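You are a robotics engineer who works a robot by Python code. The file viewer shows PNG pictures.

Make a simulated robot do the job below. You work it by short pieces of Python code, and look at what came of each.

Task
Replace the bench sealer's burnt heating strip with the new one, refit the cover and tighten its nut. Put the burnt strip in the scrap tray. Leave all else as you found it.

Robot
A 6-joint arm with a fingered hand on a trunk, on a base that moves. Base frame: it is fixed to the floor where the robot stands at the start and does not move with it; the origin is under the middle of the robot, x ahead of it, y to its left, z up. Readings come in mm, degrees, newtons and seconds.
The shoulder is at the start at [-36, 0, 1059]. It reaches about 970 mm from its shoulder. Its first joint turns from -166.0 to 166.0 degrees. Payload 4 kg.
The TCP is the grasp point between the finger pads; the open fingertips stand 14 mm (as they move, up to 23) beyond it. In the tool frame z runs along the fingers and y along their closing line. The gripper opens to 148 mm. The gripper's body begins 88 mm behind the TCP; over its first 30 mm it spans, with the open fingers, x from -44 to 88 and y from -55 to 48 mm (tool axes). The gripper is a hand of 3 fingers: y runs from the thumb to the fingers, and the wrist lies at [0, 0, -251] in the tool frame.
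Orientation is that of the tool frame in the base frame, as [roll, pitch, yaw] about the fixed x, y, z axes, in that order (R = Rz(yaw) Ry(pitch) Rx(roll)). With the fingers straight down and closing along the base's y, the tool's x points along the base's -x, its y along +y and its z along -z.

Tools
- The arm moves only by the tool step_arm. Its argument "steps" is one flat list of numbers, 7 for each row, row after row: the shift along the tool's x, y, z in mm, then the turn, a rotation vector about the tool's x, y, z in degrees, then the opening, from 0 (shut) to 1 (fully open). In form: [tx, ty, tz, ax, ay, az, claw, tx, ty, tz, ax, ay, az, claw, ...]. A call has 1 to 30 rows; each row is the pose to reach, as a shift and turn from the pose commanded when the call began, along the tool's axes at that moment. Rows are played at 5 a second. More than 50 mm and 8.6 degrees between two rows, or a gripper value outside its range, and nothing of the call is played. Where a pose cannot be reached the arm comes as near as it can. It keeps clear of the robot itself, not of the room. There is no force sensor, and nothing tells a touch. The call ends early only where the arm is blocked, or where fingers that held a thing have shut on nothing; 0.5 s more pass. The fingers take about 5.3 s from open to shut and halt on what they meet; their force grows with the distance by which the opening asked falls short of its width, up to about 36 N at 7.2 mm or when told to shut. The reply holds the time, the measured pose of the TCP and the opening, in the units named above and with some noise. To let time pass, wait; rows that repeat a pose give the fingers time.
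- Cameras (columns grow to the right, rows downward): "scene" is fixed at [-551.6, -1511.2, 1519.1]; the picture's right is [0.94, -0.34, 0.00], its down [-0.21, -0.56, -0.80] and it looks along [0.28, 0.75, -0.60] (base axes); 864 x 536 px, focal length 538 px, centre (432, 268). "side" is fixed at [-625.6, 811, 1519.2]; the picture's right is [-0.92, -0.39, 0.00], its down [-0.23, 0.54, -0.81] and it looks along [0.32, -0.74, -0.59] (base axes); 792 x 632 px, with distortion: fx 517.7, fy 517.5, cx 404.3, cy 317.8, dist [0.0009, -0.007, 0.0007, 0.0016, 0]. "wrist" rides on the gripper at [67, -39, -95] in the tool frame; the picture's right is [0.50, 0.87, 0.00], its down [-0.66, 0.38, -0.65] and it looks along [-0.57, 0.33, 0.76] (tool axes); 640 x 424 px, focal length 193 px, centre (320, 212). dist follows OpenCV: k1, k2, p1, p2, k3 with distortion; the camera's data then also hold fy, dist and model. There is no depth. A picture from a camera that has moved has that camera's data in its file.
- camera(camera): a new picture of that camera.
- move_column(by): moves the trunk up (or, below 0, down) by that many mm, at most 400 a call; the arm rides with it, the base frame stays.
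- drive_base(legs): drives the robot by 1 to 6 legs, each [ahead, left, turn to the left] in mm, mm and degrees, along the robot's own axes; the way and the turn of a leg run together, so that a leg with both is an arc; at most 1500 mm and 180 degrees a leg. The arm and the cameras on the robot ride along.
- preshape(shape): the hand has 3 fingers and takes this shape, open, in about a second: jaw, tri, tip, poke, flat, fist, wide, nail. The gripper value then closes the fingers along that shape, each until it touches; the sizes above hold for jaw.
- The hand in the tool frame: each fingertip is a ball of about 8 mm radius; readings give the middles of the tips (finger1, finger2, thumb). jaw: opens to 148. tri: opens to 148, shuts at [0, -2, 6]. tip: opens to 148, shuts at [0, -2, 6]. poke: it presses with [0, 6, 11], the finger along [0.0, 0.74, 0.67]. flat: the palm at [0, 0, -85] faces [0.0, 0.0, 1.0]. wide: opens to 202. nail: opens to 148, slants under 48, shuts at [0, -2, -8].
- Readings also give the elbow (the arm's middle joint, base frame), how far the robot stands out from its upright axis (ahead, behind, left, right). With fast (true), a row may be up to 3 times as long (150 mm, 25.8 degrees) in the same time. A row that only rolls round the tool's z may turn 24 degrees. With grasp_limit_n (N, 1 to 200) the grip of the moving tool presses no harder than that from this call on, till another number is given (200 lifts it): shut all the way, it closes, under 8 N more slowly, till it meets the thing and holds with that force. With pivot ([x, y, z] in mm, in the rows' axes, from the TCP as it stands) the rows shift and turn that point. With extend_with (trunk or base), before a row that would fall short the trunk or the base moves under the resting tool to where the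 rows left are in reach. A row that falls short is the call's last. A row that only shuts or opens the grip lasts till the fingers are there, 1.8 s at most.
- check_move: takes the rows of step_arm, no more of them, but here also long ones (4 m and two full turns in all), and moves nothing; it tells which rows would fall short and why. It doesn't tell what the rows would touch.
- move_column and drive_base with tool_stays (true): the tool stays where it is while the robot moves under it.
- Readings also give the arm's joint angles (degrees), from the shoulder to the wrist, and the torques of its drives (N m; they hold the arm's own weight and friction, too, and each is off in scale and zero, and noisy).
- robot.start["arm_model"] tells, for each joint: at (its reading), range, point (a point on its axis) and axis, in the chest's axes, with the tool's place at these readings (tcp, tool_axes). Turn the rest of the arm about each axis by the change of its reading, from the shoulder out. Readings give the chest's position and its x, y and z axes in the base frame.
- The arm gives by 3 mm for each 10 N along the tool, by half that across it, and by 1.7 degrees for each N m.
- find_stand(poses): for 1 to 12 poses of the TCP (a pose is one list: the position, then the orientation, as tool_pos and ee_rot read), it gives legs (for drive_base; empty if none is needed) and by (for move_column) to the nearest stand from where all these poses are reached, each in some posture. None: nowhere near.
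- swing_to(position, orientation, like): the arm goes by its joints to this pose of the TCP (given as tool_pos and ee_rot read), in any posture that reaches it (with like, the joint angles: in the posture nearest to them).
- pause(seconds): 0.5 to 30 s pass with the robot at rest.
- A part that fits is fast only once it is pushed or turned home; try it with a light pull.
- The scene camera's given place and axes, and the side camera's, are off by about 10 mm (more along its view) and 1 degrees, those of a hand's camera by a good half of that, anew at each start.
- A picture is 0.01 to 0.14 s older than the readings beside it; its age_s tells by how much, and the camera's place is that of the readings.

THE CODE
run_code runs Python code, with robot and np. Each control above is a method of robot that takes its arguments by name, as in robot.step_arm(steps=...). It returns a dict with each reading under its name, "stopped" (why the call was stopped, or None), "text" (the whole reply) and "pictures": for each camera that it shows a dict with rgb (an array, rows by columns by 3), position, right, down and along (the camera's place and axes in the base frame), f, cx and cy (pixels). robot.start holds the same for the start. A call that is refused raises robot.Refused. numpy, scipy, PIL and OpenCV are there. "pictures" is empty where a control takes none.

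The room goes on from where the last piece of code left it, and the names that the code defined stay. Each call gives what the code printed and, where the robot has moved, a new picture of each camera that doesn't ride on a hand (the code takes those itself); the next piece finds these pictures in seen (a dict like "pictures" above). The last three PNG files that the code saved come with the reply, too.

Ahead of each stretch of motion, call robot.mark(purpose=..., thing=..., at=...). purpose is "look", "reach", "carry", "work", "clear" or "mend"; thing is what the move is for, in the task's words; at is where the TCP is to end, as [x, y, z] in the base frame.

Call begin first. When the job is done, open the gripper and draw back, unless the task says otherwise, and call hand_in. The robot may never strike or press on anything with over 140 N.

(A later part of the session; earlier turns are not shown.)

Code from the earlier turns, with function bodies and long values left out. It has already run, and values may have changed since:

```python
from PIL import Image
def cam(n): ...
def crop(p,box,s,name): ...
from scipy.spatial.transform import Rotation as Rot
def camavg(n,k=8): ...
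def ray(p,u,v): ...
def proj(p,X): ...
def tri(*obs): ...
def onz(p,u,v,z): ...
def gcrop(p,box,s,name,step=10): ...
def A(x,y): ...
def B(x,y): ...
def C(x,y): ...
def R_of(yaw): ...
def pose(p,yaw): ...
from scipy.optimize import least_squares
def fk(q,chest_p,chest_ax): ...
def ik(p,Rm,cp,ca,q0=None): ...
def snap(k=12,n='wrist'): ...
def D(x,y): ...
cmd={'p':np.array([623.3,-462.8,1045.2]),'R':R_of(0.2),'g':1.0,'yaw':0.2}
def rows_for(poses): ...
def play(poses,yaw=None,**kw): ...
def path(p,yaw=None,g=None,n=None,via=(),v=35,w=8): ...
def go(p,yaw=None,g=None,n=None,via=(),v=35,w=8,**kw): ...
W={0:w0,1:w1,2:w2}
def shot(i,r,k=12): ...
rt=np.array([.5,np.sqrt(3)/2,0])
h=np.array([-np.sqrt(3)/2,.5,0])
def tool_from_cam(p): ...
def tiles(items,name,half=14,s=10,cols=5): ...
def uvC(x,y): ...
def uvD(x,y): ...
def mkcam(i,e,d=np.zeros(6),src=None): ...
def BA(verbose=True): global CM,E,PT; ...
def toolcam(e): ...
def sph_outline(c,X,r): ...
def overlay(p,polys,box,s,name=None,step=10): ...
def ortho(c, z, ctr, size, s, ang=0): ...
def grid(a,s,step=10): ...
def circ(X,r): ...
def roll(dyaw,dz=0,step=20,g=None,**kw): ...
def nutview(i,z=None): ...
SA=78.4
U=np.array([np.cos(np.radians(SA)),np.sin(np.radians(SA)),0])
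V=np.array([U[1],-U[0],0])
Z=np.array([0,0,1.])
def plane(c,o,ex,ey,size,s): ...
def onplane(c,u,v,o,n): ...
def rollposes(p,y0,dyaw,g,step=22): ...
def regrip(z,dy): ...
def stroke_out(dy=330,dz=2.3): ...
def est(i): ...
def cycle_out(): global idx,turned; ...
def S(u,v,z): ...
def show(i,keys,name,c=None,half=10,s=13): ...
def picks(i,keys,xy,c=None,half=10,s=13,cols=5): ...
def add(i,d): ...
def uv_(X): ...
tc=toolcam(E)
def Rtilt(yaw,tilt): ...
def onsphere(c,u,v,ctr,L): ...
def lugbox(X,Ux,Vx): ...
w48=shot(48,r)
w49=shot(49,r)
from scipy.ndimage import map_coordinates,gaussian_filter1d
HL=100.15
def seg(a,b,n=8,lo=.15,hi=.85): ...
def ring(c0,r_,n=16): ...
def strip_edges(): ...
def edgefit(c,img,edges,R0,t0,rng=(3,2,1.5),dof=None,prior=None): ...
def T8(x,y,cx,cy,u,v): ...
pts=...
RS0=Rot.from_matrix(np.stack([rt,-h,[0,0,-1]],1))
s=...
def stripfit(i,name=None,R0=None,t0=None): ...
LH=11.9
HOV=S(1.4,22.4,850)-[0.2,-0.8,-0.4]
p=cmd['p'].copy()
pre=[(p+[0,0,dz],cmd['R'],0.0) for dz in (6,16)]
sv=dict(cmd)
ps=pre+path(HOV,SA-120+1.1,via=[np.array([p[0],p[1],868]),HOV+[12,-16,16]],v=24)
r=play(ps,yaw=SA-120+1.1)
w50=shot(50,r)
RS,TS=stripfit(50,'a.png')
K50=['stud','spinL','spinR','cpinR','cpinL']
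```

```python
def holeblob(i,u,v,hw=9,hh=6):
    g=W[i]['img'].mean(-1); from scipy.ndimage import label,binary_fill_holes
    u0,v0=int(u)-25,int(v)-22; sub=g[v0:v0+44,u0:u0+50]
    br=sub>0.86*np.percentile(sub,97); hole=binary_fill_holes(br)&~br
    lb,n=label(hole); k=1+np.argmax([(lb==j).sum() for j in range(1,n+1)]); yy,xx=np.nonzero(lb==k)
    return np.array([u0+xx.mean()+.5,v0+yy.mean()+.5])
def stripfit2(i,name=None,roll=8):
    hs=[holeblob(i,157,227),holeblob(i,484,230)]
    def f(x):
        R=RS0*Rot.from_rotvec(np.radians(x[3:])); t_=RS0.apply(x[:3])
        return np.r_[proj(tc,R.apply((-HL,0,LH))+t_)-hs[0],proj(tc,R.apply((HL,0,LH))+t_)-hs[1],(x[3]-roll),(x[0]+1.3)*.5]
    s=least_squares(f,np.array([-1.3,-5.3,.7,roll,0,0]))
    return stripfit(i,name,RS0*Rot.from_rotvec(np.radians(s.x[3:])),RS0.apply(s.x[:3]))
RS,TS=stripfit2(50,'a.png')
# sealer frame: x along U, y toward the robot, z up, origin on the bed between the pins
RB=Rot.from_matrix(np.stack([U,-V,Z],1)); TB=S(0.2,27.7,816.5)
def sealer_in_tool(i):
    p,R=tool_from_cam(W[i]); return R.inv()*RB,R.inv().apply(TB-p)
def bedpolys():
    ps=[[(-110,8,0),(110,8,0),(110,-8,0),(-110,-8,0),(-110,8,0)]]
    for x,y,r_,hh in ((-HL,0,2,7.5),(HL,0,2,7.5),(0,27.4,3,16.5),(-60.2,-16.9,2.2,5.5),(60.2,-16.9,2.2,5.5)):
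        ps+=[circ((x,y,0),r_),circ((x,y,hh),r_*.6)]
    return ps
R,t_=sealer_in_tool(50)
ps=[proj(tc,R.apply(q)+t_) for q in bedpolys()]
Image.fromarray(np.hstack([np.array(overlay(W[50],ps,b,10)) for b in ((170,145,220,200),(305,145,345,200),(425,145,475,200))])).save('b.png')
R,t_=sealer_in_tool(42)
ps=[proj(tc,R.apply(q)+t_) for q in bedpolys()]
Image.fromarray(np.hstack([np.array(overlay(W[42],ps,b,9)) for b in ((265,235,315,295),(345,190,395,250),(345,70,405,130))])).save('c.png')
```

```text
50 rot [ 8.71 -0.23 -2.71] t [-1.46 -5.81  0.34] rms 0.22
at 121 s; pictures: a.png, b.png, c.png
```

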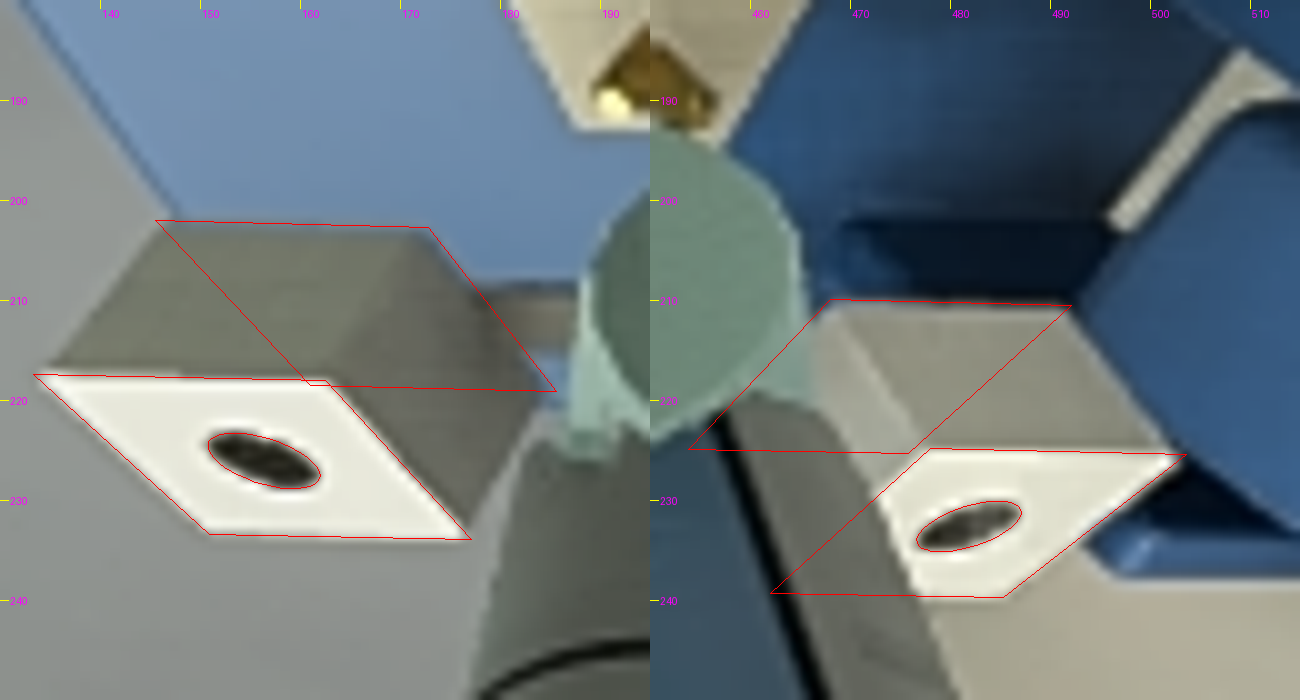

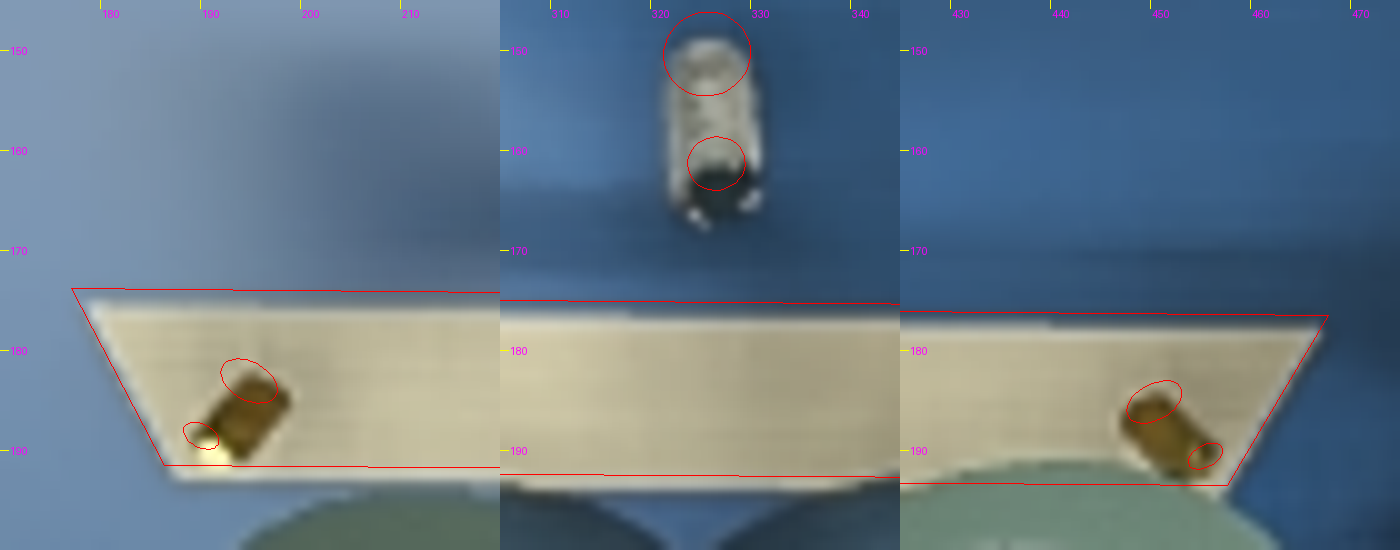

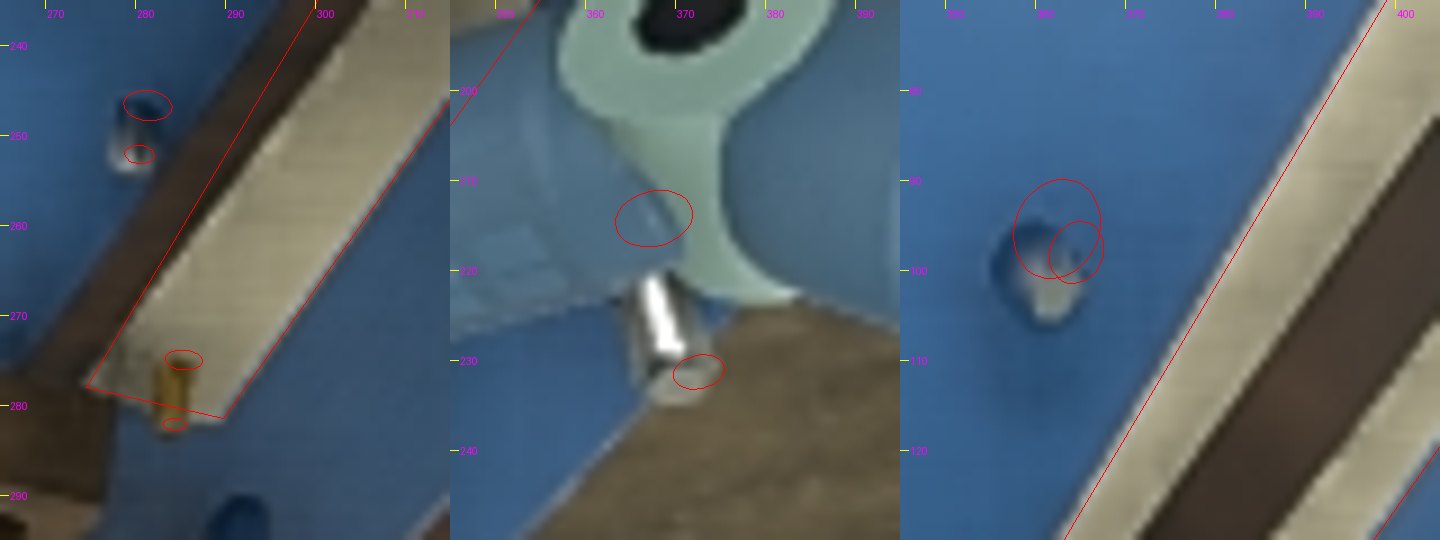

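```python
def cyl(x,y,r_,z0,z1,camxy,n=5):
    d=np.array([x,y])-camxy; d/=np.linalg.norm(d); nn=np.array([-d[1],d[0]])*r_
    return sum([seg((x+s*nn[0],y+s*nn[1],z0),(x+s*nn[0],y+s*nn[1],z1),n,0,1) for s in (-1,1)],[])
def sealerfit(i,mask=None,name=None,boxes=None,extra=(),rng=(3,2,1.5),pins=True):
    R0,t0=sealer_in_tool(i); tp,tR=tool_from_cam(W[i]); t0=tR.inv().apply(TB-est(i))
    cxy=R0.inv().apply(tc['position']-t0)[:2]
    e=seg((-110,8,0),(110,8,0),40,.02,.98)+seg((-110,-8,0),(110,-8,0),60,.01,.99)+seg((-110,8,0),(-110,-8,0))+seg((110,8,0),(110,-8,0))
    if pins: e+=cyl(-HL,0,2,1,5.5,cxy)+cyl(HL,0,2,1,5.5,cxy)
    e+=cyl(0,27.4,3,2,14,cxy,8)+list(extra)
    if mask is not None: e=[q for q in e if mask(*proj(tc,R0.apply(q[0])+t0))]
    def prior(R,t_): 
        dr=(R0.inv()*R).as_rotvec(degrees=True); dt=R0.inv().apply(t_-t0)
        return np.r_[dr/[.15,.15,.3],dt/[1,1,.6]]*.6
    R,t_,rms=edgefit(tc,W[i]['img'],e,R0,t0,rng=rng,prior=prior)
    print(i,'sealer drot',(R0.inv()*R).as_rotvec(degrees=True).round(2),'dt',R0.inv().apply(t_-t0).round(2),'rms',round(rms,2),len(e))
    if name:
        ps=[proj(tc,R.apply(q)+t_) for q in bedpolys()]
        Image.fromarray(np.hstack([np.array(overlay(W[i],ps,b,9)) for b in boxes])).save(name)
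    return R,t_
fy=lambda u:np.interp(u,[0,186,190,205,228,265,268,281,294,312,325,338,354,368,382,384,420,440,460,468,640],[201,201,195,191,191,186,182,179,188,189,197,189,187,178,184,185,190,188,192,206,206])
RSe,TSe=sealerfit(50,lambda u,v:v<fy(u),'b.png',((170,145,220,200),(305,145,345,200),(425,145,475,200)))
def rel(RS,TS,RSe,TSe):
    R=RSe.inv()*RS; t_=RSe.inv().apply(TS-TSe)
    print('strip in sealer: rot',R.as_rotvec(degrees=True).round(2),'mid',t_.round(2),'R hole',(R.apply((-HL,0,0))+t_+[HL,0,0]).round(2),'L hole',(R.apply((HL,0,0))+t_-[HL,0,0]).round(2))
    return R,t_
Rr,tr=rel(RS,TS,RSe,TSe)
```

```text
50 sealer drot [-0.01 -0.04  0.11] dt [ 0.21 -0.5  -0.27] rms 0.19 92
strip in sealer: rot [ 8.59 -0.08 -1.47] mid [-1.52 -0.14 34.34] R hole [-1.48  2.44 34.39] L hole [-1.55 -2.72 34.29]
at 121 s; pictures: b.png
```

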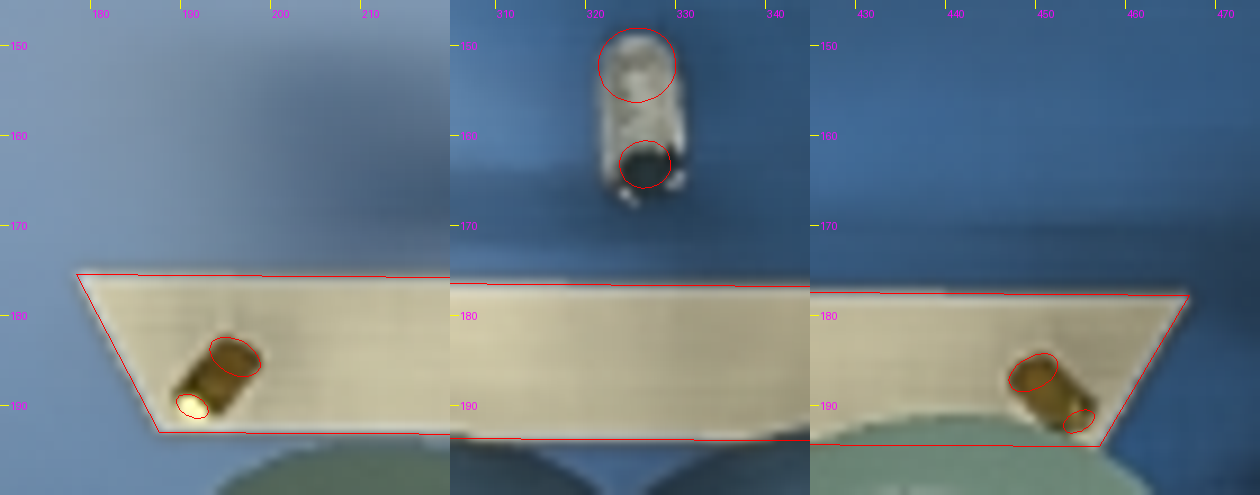

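```python
p=cmd['p']+1.35*U-0.15*V; y1=cmd['yaw']+1.5
r=play([(cmd['p']+(p-cmd['p'])*f_-[0,0,dz],R_of(cmd['yaw']+1.5*f_),0.0) for f_,dz in ((.5,7),(1,16),(1,22),(1,24))],yaw=y1)
w51=shot(51,r); print(uv_(est(51))); crop(w51,(0,0,640,424),2,'c.png')
RS,TS=stripfit2(51,'a.png')
RSe,TSe=sealerfit(51,lambda u,v:v<fy(u),'b.png',((150,165,210,220),(305,150,345,205),(445,165,500,220)))
Rr,tr=rel(RS,TS,RSe,TSe)
```

```text
t 122.2 stopped stopped in row 4: the held thing left the tool; the commanded pose is now the measured one pos [587.9, -232.2, 826.5] err [ 1.  -1.8  0.1] rerr [ 0.16 -0.13 -0.  ] grip 0.1
  q [-5.0, 19.1, 0.0, 124.0, -1.9, 26.8, -44.3] tau [0.15, -15.75, -0.8, -3.49, 0.03, -0.13, -0.01] tips [[6.8, 3.6, -6.5], [-7.2, 4.1, -7.2], [-0.1, -7.7, -7.2]]
[  2.   21.8 826.7]
Traceback (most recent call last):
  File "code70", line 5, in <module>
    RS,TS=stripfit2(51,'a.png')
          ~~~~~~~~~^^^^^^^^^^^^
  File "code68", line 9, in stripfit2
    hs=[holeblob(i,157,227),holeblob(i,484,230)]
        ~~~~~~~~^^^^^^^^^^^
  File "code68", line 6, in holeblob
    lb,n=label(hole); k=1+np.argmax([(lb==j).sum() for j in range(1,n+1)]); yy,xx=np.nonzero(lb==k)
                          ~~~~~~~~~^^^^^^^^^^^^^^^^^^^^^^^^^^^^^^^^^^^^^^^
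ValueError: attempt to get argmax of an empty sequence
at 122 s; pictures: scene, side, c.png
```

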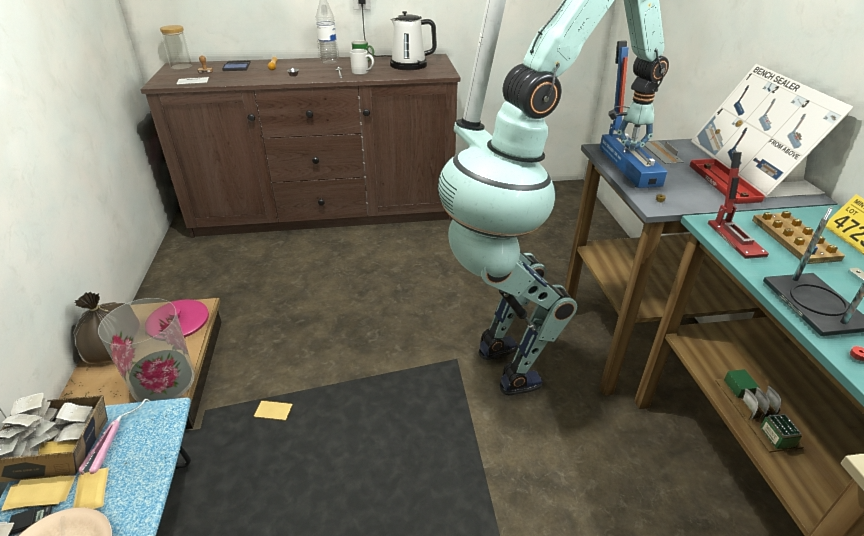

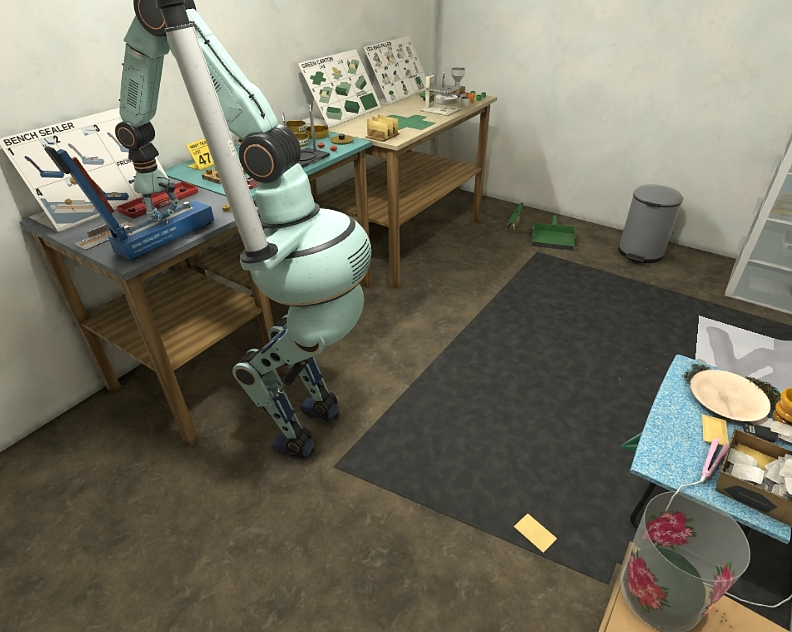

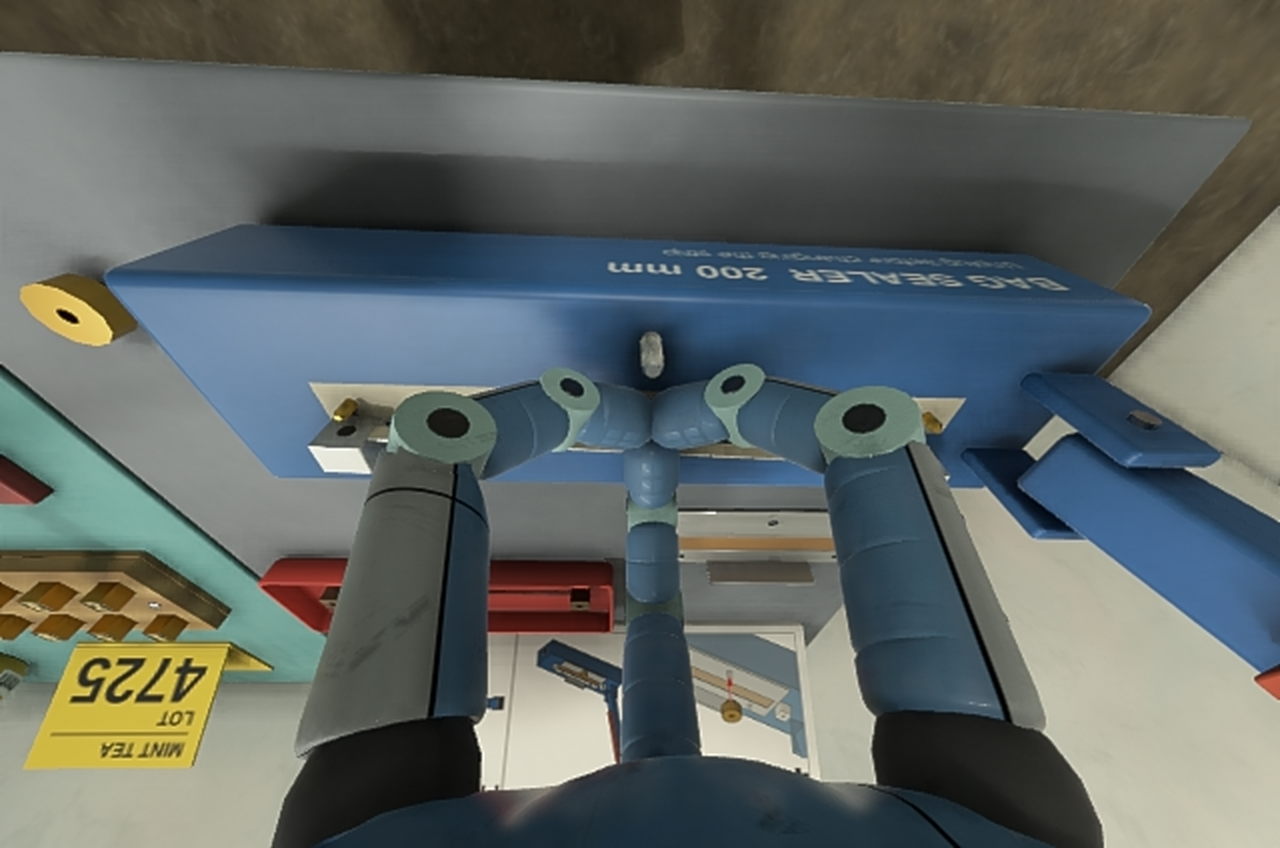

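```python
w52=snap(); 
gcrop(w52,(140,170,330,260),7,'a.png'); gcrop(w52,(320,170,510,260),7,'b.png')
sc=camavg('scene',16); sd=camavg('side',16)
Image.fromarray(np.hstack([np.array(overlay(sc,[],(600,115,680,185),8)),np.array(overlay(sd,[],(115,185,210,255),8))])).save('c.png')
```

```text
at 122 s; pictures: a.png, b.png, c.png
```

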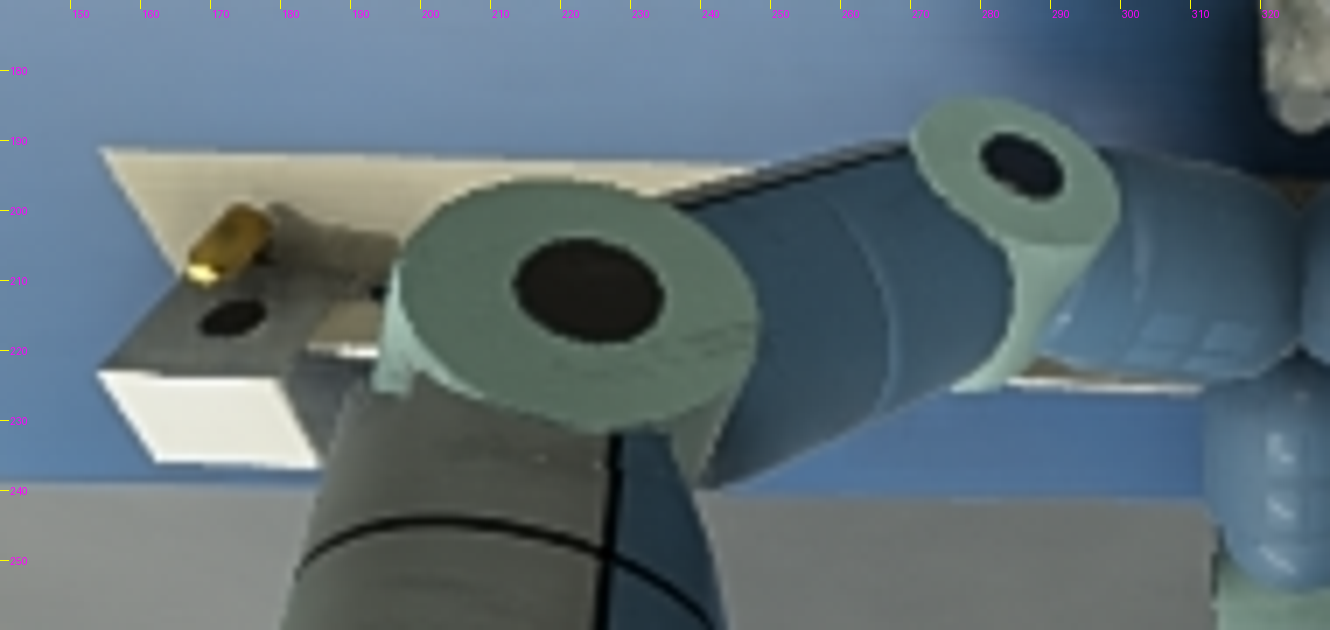

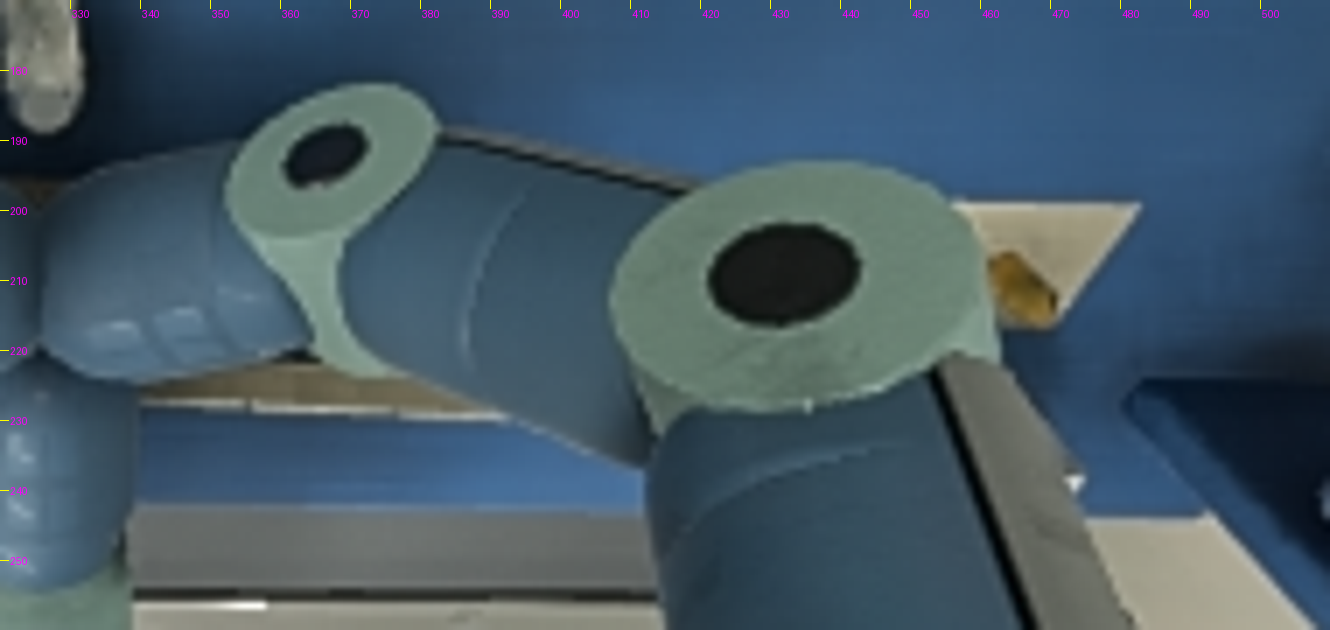

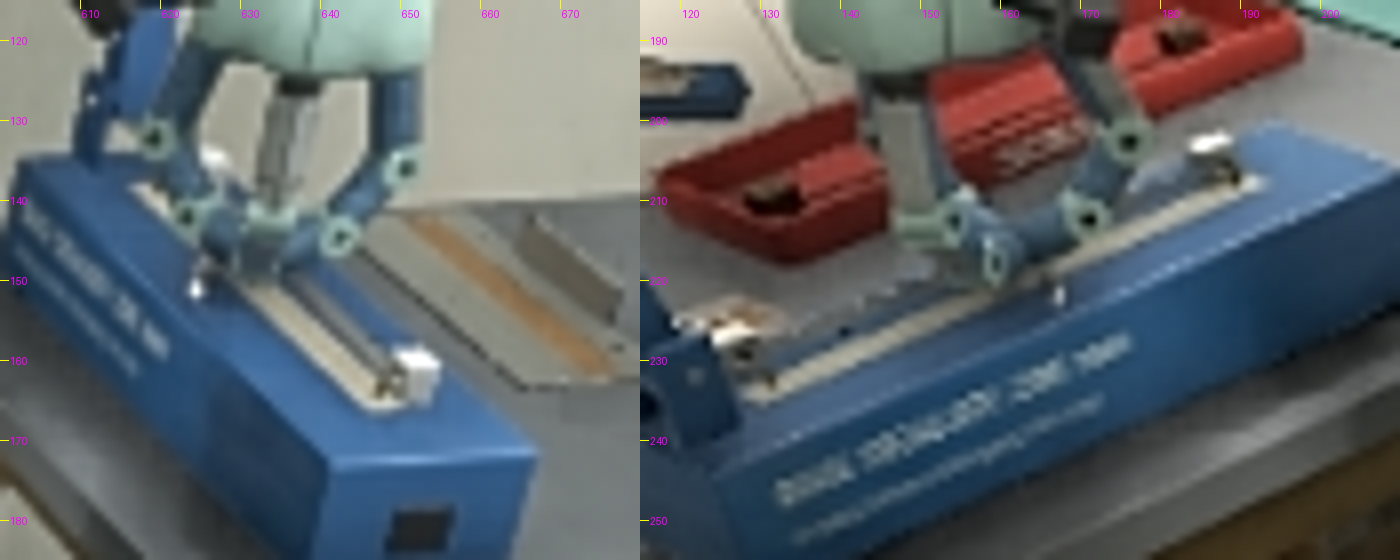

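```python
cmd['p']=est(51).copy()
fy2=lambda u:np.interp(u,[0,160,180,195,205,228,265,270,281,298,312,325,338,354,368,382,384,420,440,458,465,640],[205,205,198,198,194,194,190,184,181,188,189,197,189,187,178,184,185,193,190,196,214,214])
RSe,TSe=sealerfit(51,lambda u,v:v<fy2(u),'b.png',((145,175,205,230),(305,150,345,205),(445,175,500,230)),pins=False)
def camin(R,t_,i):
    return dict(position=R.inv().apply(tc['position']-t_),right=R.inv().apply(tc['right']),down=R.inv().apply(tc['down']),along=R.inv().apply(tc['along']),f=193.1,cx=320.,cy=212.,rgb=W[i]['rgb'])
cs=camin(RSe,TSe,51)
for n_,(x,y) in dict(near_outer=(96,371),near_inner=(279,377),far_outer=(157,463),far_inner=(324,470)).items(): print(n_,onz(cs,140+x/7,170+y/7,16))
print('L far outer',onz(cs,320+1078/7,170+490/7,16),onz(cs,320+1086/7,170+476/7,16))
for uv in ((140+330/7,170+347/7),(140+1100/7,170+385/7),(320+200/7,170+403/7),(320+470/7,170+415/7)): print('ribbon top',onz(cs,*uv,11))
print('hole',onplane(cs,140+232/7,170+318/7,(0,-6,0),np.array([0,1.,0])))
print('tcp in sealer',RSe.inv().apply(-TSe))
```

```text
51 sealer drot [ 0.    0.03 -0.06] dt [0.39 0.02 0.33] rms 0.26 43
near_outer [-106.9   -4.8   16. ]
near_inner [-91.   -5.2  16. ]
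far_outer [-107.5  -17.1   16. ]
far_inner [-92.1 -17.8  16. ]
L far outer [107.1 -16.   16. ] [106.7 -13.9  16. ]
ribbon top [-89.3  -6.1  11. ]
ribbon top [-17.5  -9.3  11. ]
ribbon top [ 17.9 -10.8  11. ]
ribbon top [ 45.2 -11.9  11. ]
hole [-100.2   -6.     7.4]
tcp in sealer [1.3737808  5.84717891 9.86805269]
at 122 s; pictures: b.png
```

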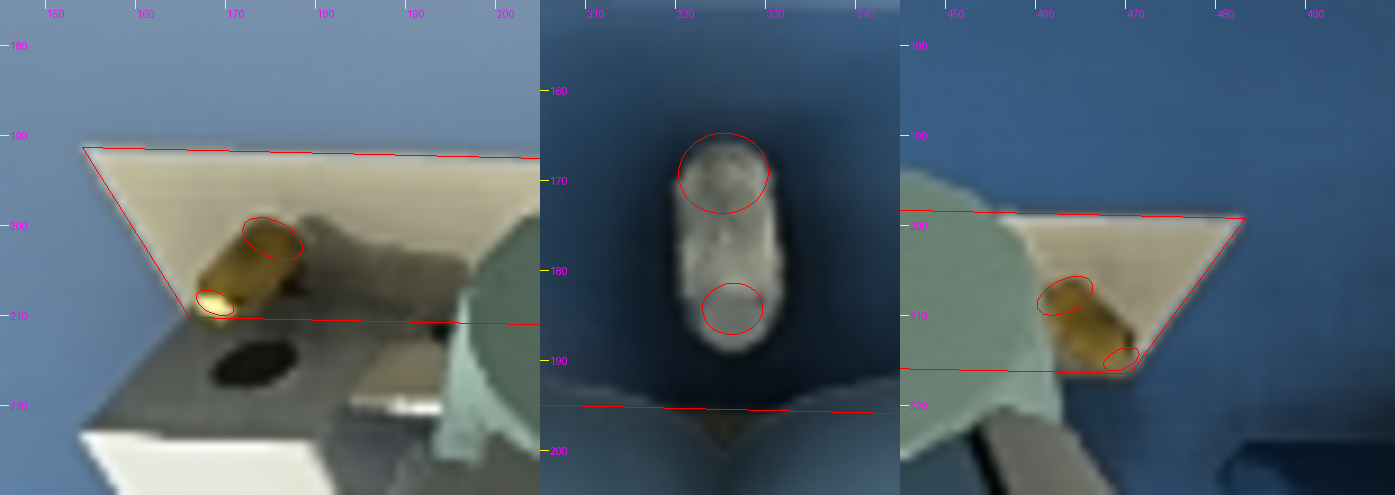

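```python
def SB(x,y,z): return TB+RB.apply([x,y,z])
OFF=SB(1.37,5.85,9.87)-cmd['p']; print(OFF)
robot.mark(purpose='mend',thing="new heating strip",at=SB(20,-3,0.5).round(0).tolist())
YS=SA-120+0.3
y0=cmd['yaw']
ps=[(SB(*q)-OFF,R_of(y),g) for q,y,g in (((1.5,5.5,14.5),y0,.02),((6,3,16),y0-1,.06),((12,0,16),y0-2,.10),((17,-2,16),YS,.14),((20,-3,15.5),YS,.175),((20,-3,14),YS,.175))]
r=play(ps,yaw=YS)
w53=shot(53,r); print(RB.inv().apply(est(53)-TB)); crop(w53,(0,0,640,424),2,'c.png')
def fingermask(i,margin=2.5):
    # true where no finger link hides the view (capsule model of the three fingers)
    tips=np.array(W[i]['r']['fingertips']); segs=[]
    for t_ in tips:
        rr=np.hypot(*t_[:2]); e_=np.r_[t_[:2]/rr,0]; nail=t_[2]<-3
        dj=e_*(rr+(22 if nail else 11))+[0,0,-19]; mj=e_*((47.5+.57*rr) if nail else (41+.53*rr))+[0,0,-45]; bj=e_*35+[0,0,-92]
        segs+=[(t_,dj,9.5),(dj,dj+1e-3,13),(dj,mj,11),(mj,mj+1e-3,15.5),(mj,bj,14.5)]
    def ok(u,v):
        o,d=ray(tc,u,v)
        if not(3<u<637 and 3<v<421): return False
        for a,b,r_ in segs:
            P=a+(b-a)*np.linspace(0,1,8)[:,None]-o
            if np.min(np.linalg.norm(np.cross(P,d),axis=1))<r_+margin*.4: return False
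        return True
    return ok
RSe,TSe=sealerfit(53,fingermask(53),'b.png',((125,160,185,230),(275,150,345,220),(425,160,480,230)),pins=False)
print('tcp in sealer',RSe.inv().apply(-TSe))
```

```text
[-0.06355526 -0.40597518 -0.33009281]
t 123.8 stopped None pos [600.0, -216.0, 830.9] err [ 1.  -0.6  0.1] rerr [ 0.01 -0.14  0.1 ] grip 25.3
  q [-7.1, 19.9, 0.0, 121.2, -2.6, 28.9, -39.3] tau [0.46, -16.67, -0.75, -3.55, 0.15, -0.13, -0.06] tips [[18.3, 10.5, -7.9], [-17.6, 10.1, -7.6], [-0.5, -21.2, -8.6]]
[20.18166844 -3.54052478 14.25136822]
53 sealer drot [ 0.01  0.05 -0.  ] dt [-0.05 -0.71  0.17] rms 0.37 55
tcp in sealer [20.22240217 -2.8269198  14.10390067]
at 124 s; pictures: scene, side, c.png, b.png
```

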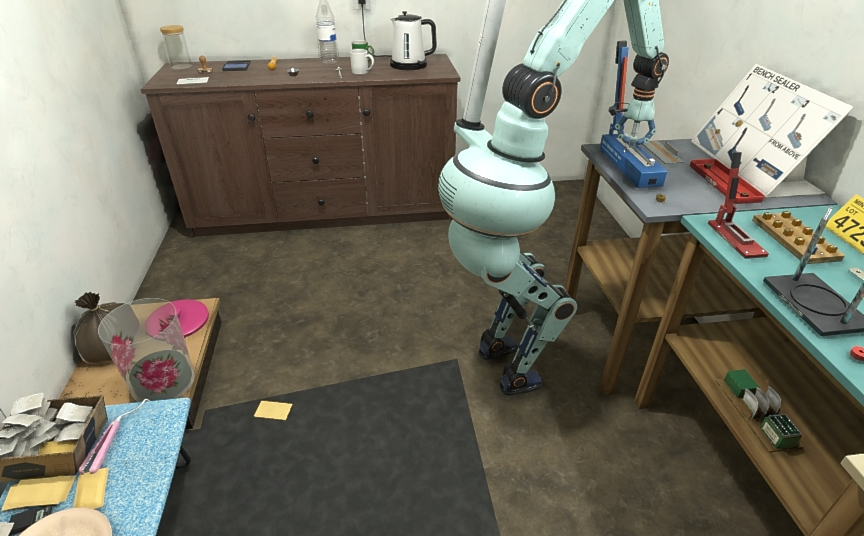

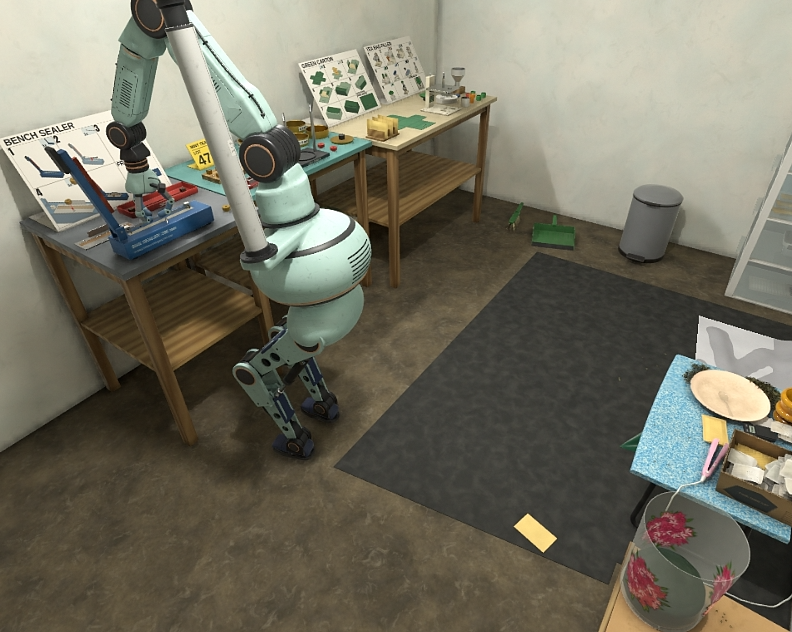

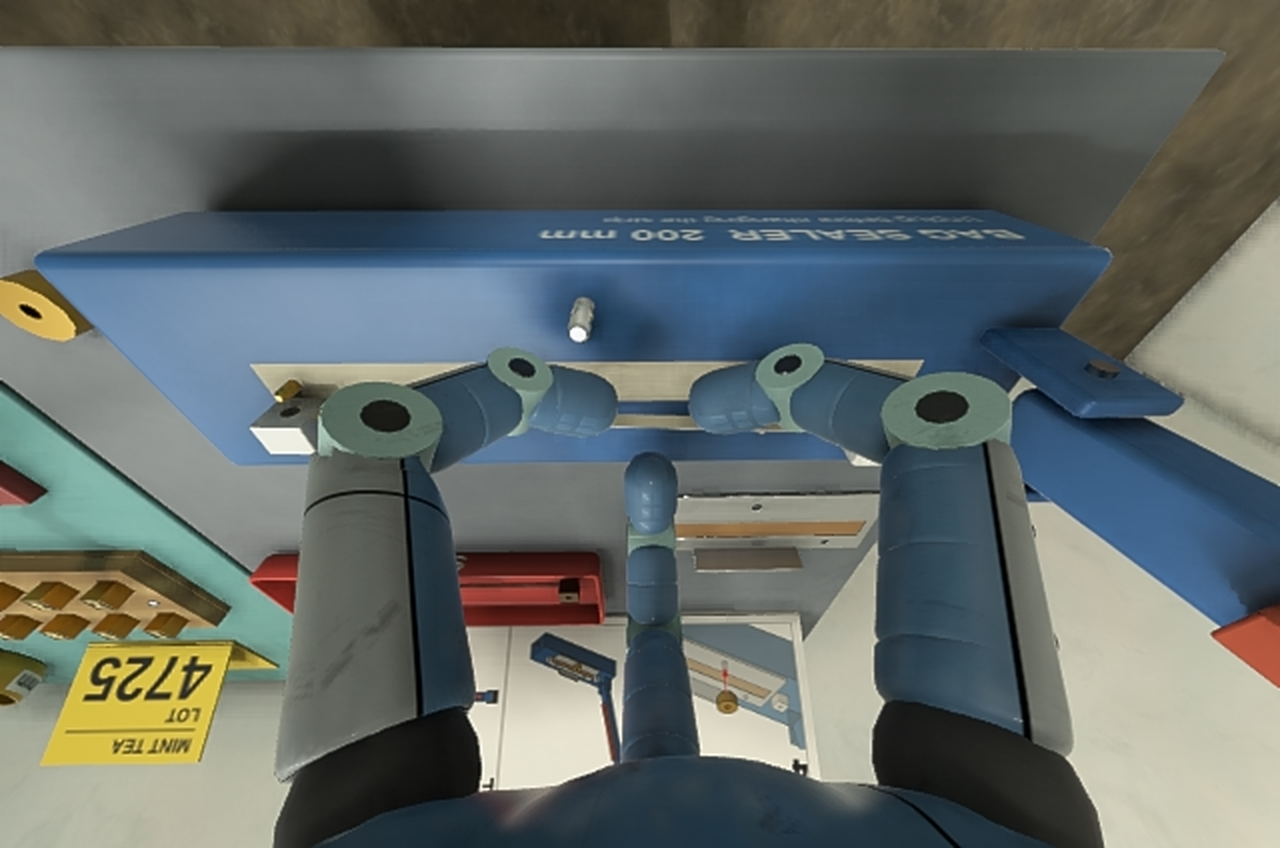

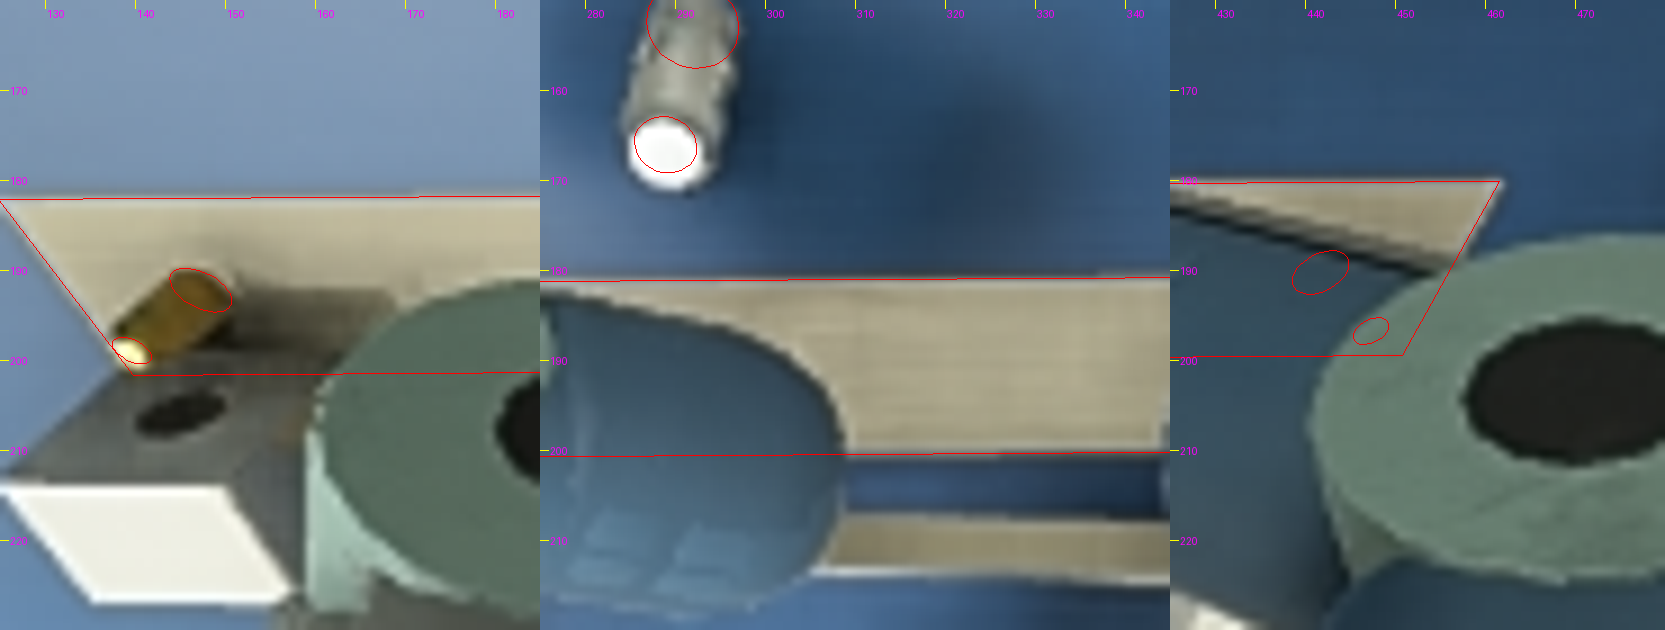

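```python
p=cmd['p'].copy()
ps=[(p-[0,0,dz],cmd['R'],.175) for dz in (6,11,13.2)]+[(p-[0,0,13.2],cmd['R'],g) for g in (.15,.125,.10,.082)]
r=play(ps)
w54=shot(54,r); print(RB.inv().apply(est(54)-TB)); crop(w54,(0,0,640,424),2,'c.png')
RSe,TSe=sealerfit(54,fingermask(54),pins=False)
print('tcp in sealer',RSe.inv().apply(-TSe))
def topview(i,zs=(16,11),s=5.6): 
    cs=camin(RSe,TSe,i); return Image.fromarray(np.vstack([grid(ortho(cs,z,(0,0),(240,50),s,180),s,5) for z in zs]))
topview(54).save('a.png'); gcrop(w54,(100,165,500,255),3.5,'b.png',20)
```

```text
t 126.6 stopped None pos [598.5, -216.9, 817.6] err [-0.5 -1.5 -0. ] rerr [ 0.01 -0.14  0.1 ] grip 12.0
  q [-7.1, 21.7, 0.0, 121.3, -2.8, 27.0, -39.2] tau [0.29, -16.48, -0.9, -3.68, 0.09, -0.05, -0.02] tips [[12.7, 7.1, -8.1], [-11.8, 6.8, -7.8], [-0.4, -14.1, -7.6]]
[20.00009261 -3.38605826  0.65677358]
54 sealer drot [-0.01 -0.01 -0.1 ] dt [-0.05 -0.4   0.13] rms 0.28 37
tcp in sealer [20.05478398 -2.95112497  0.52010446]
at 127 s; pictures: scene, side, c.png, a.png, b.png
```

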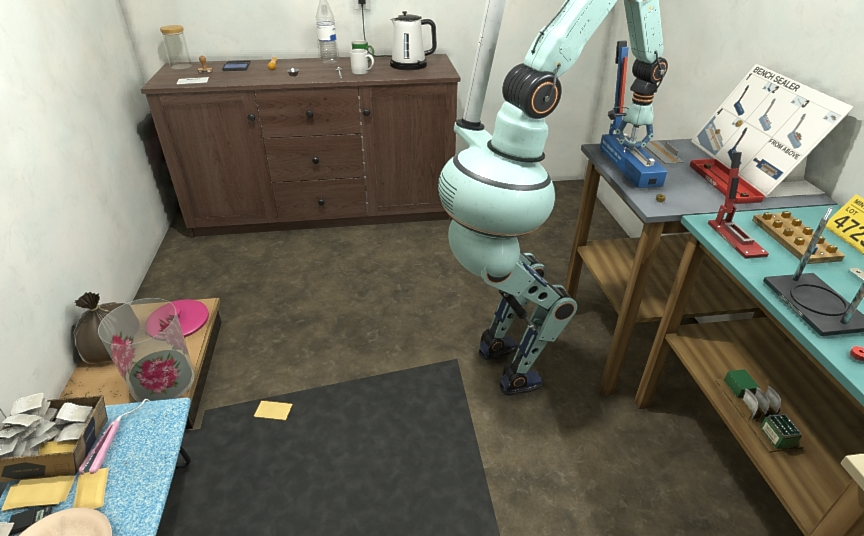

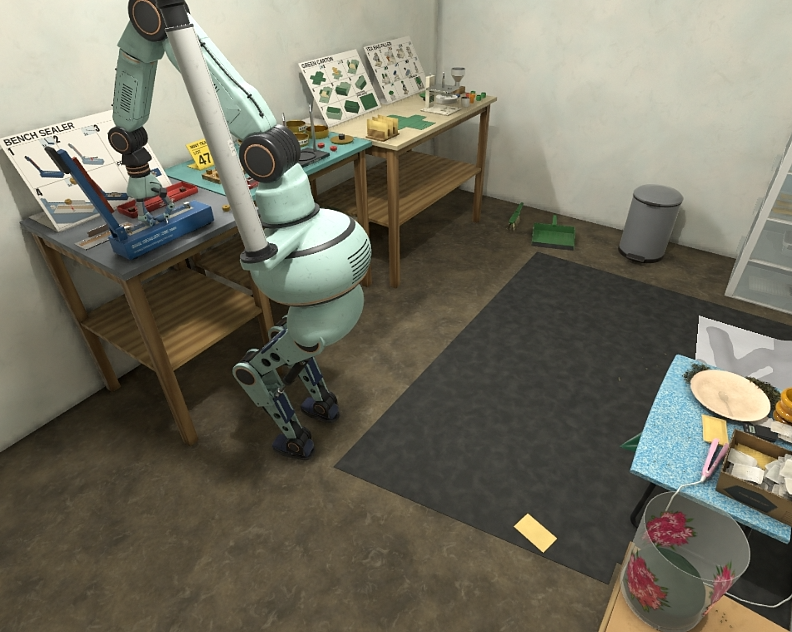

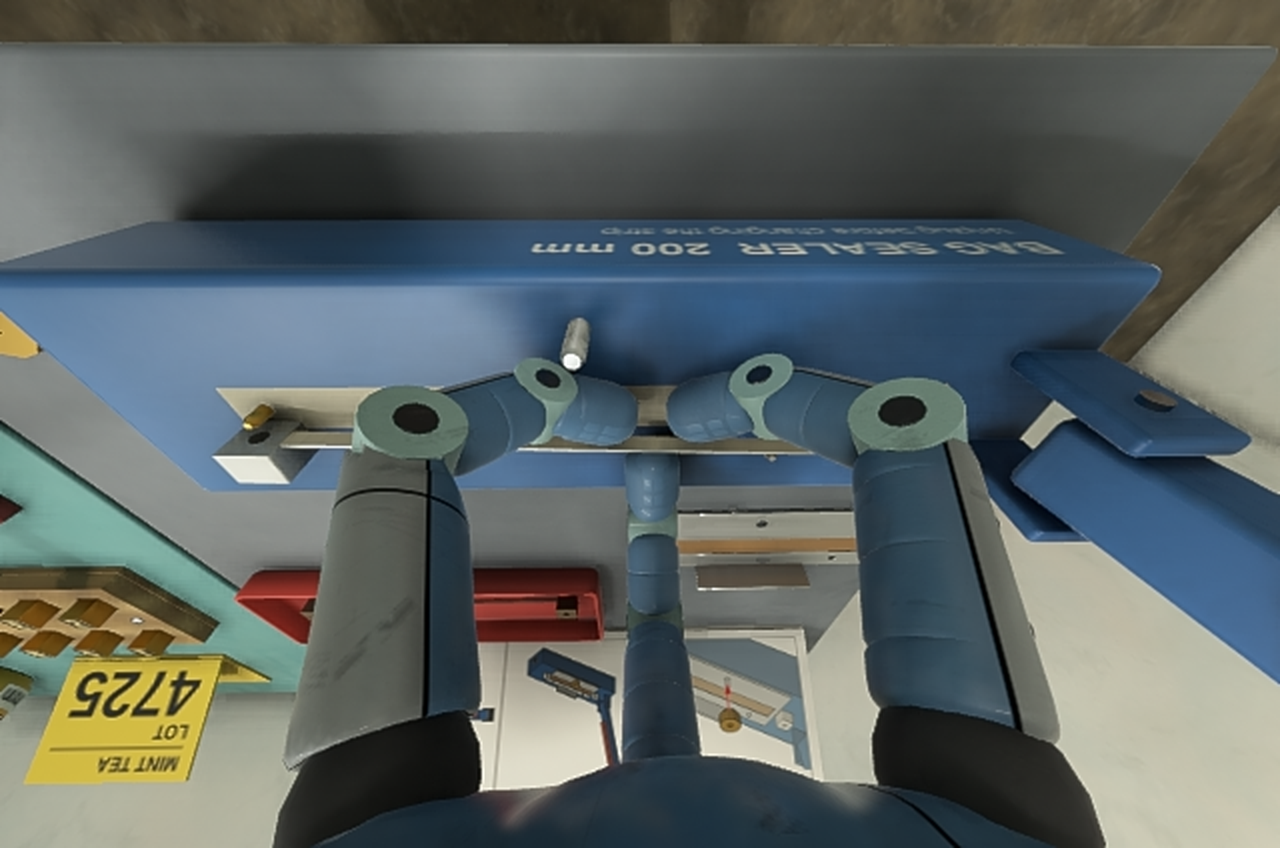

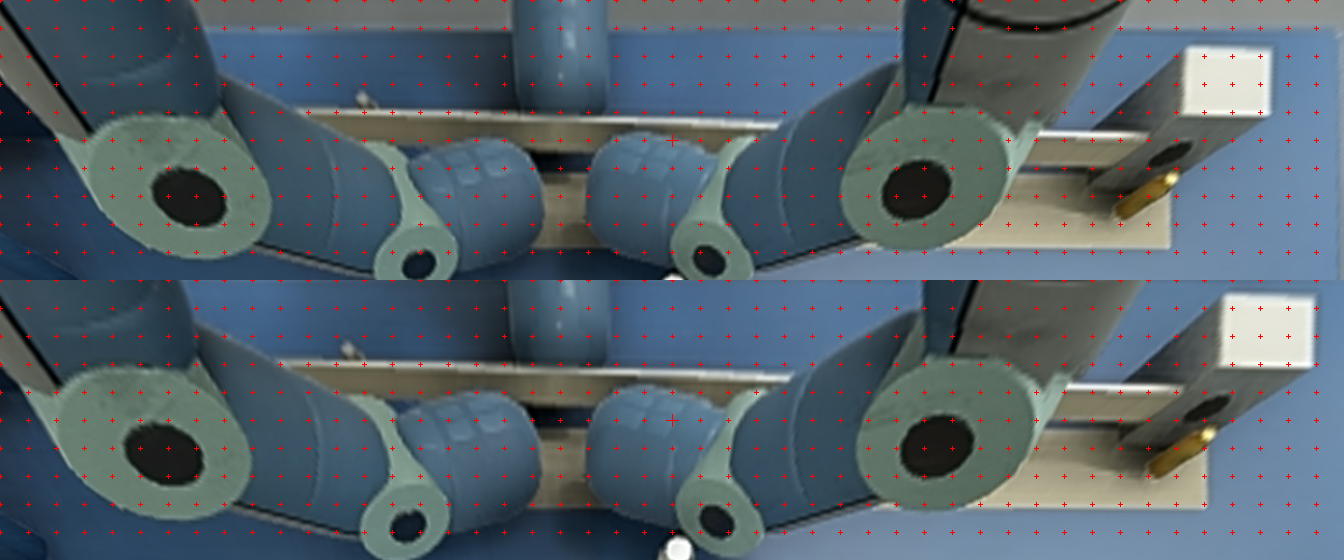

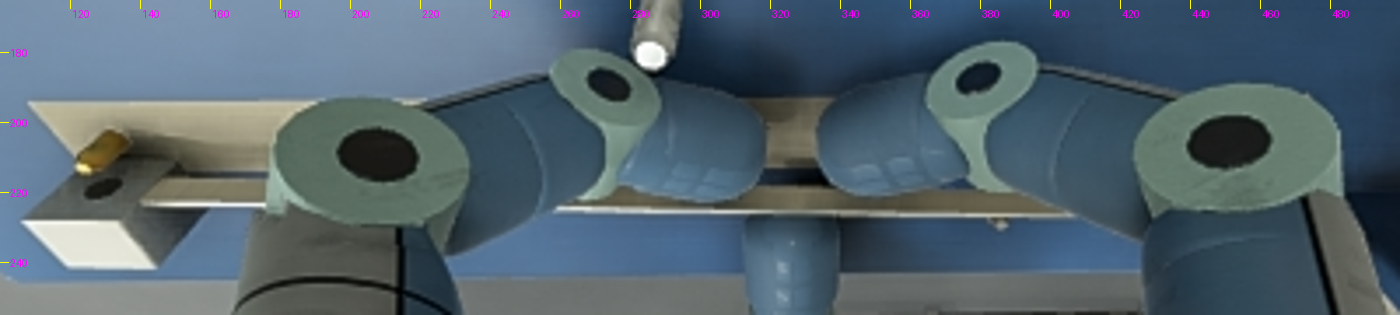

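```python
p=cmd['p']+RB.apply([-0.8,1.6,0])
r=play([((cmd['p']+p)/2,cmd['R'],.082),(p,cmd['R'],.082),(p,cmd['R'],.057)])
w55=shot(55,r); print(RB.inv().apply(est(55)-TB))
RSe,TSe=sealerfit(55,fingermask(55),pins=False)
print('tcp in sealer',RSe.inv().apply(-TSe))
topview(55).save('a.png'); gcrop(w55,(100,165,500,255),3.5,'b.png',20)
```

```text
t 127.9 stopped None pos [598.6, -216.3, 817.6] err [ 1.3 -0.5 -0. ] rerr [ 0.01 -0.14  0.1 ] grip 8.8
  q [-7.0, 21.5, 0.0, 121.6, -2.8, 26.9, -39.2] tau [0.19, -16.16, -0.81, -3.55, 0.09, -0.07, -0.03] tips [[11.1, 6.0, -7.4], [-11.2, 5.2, -7.5], [-0.4, -12.4, -7.4]]
[19.14554351 -2.29902389  0.93001341]
55 sealer drot [-0.    0.04  0.03] dt [-0.22 -0.77  0.36] rms 0.41 35
tcp in sealer [19.36896549 -1.53813448  0.58052606]
at 128 s; pictures: scene, side, a.png, b.png
```

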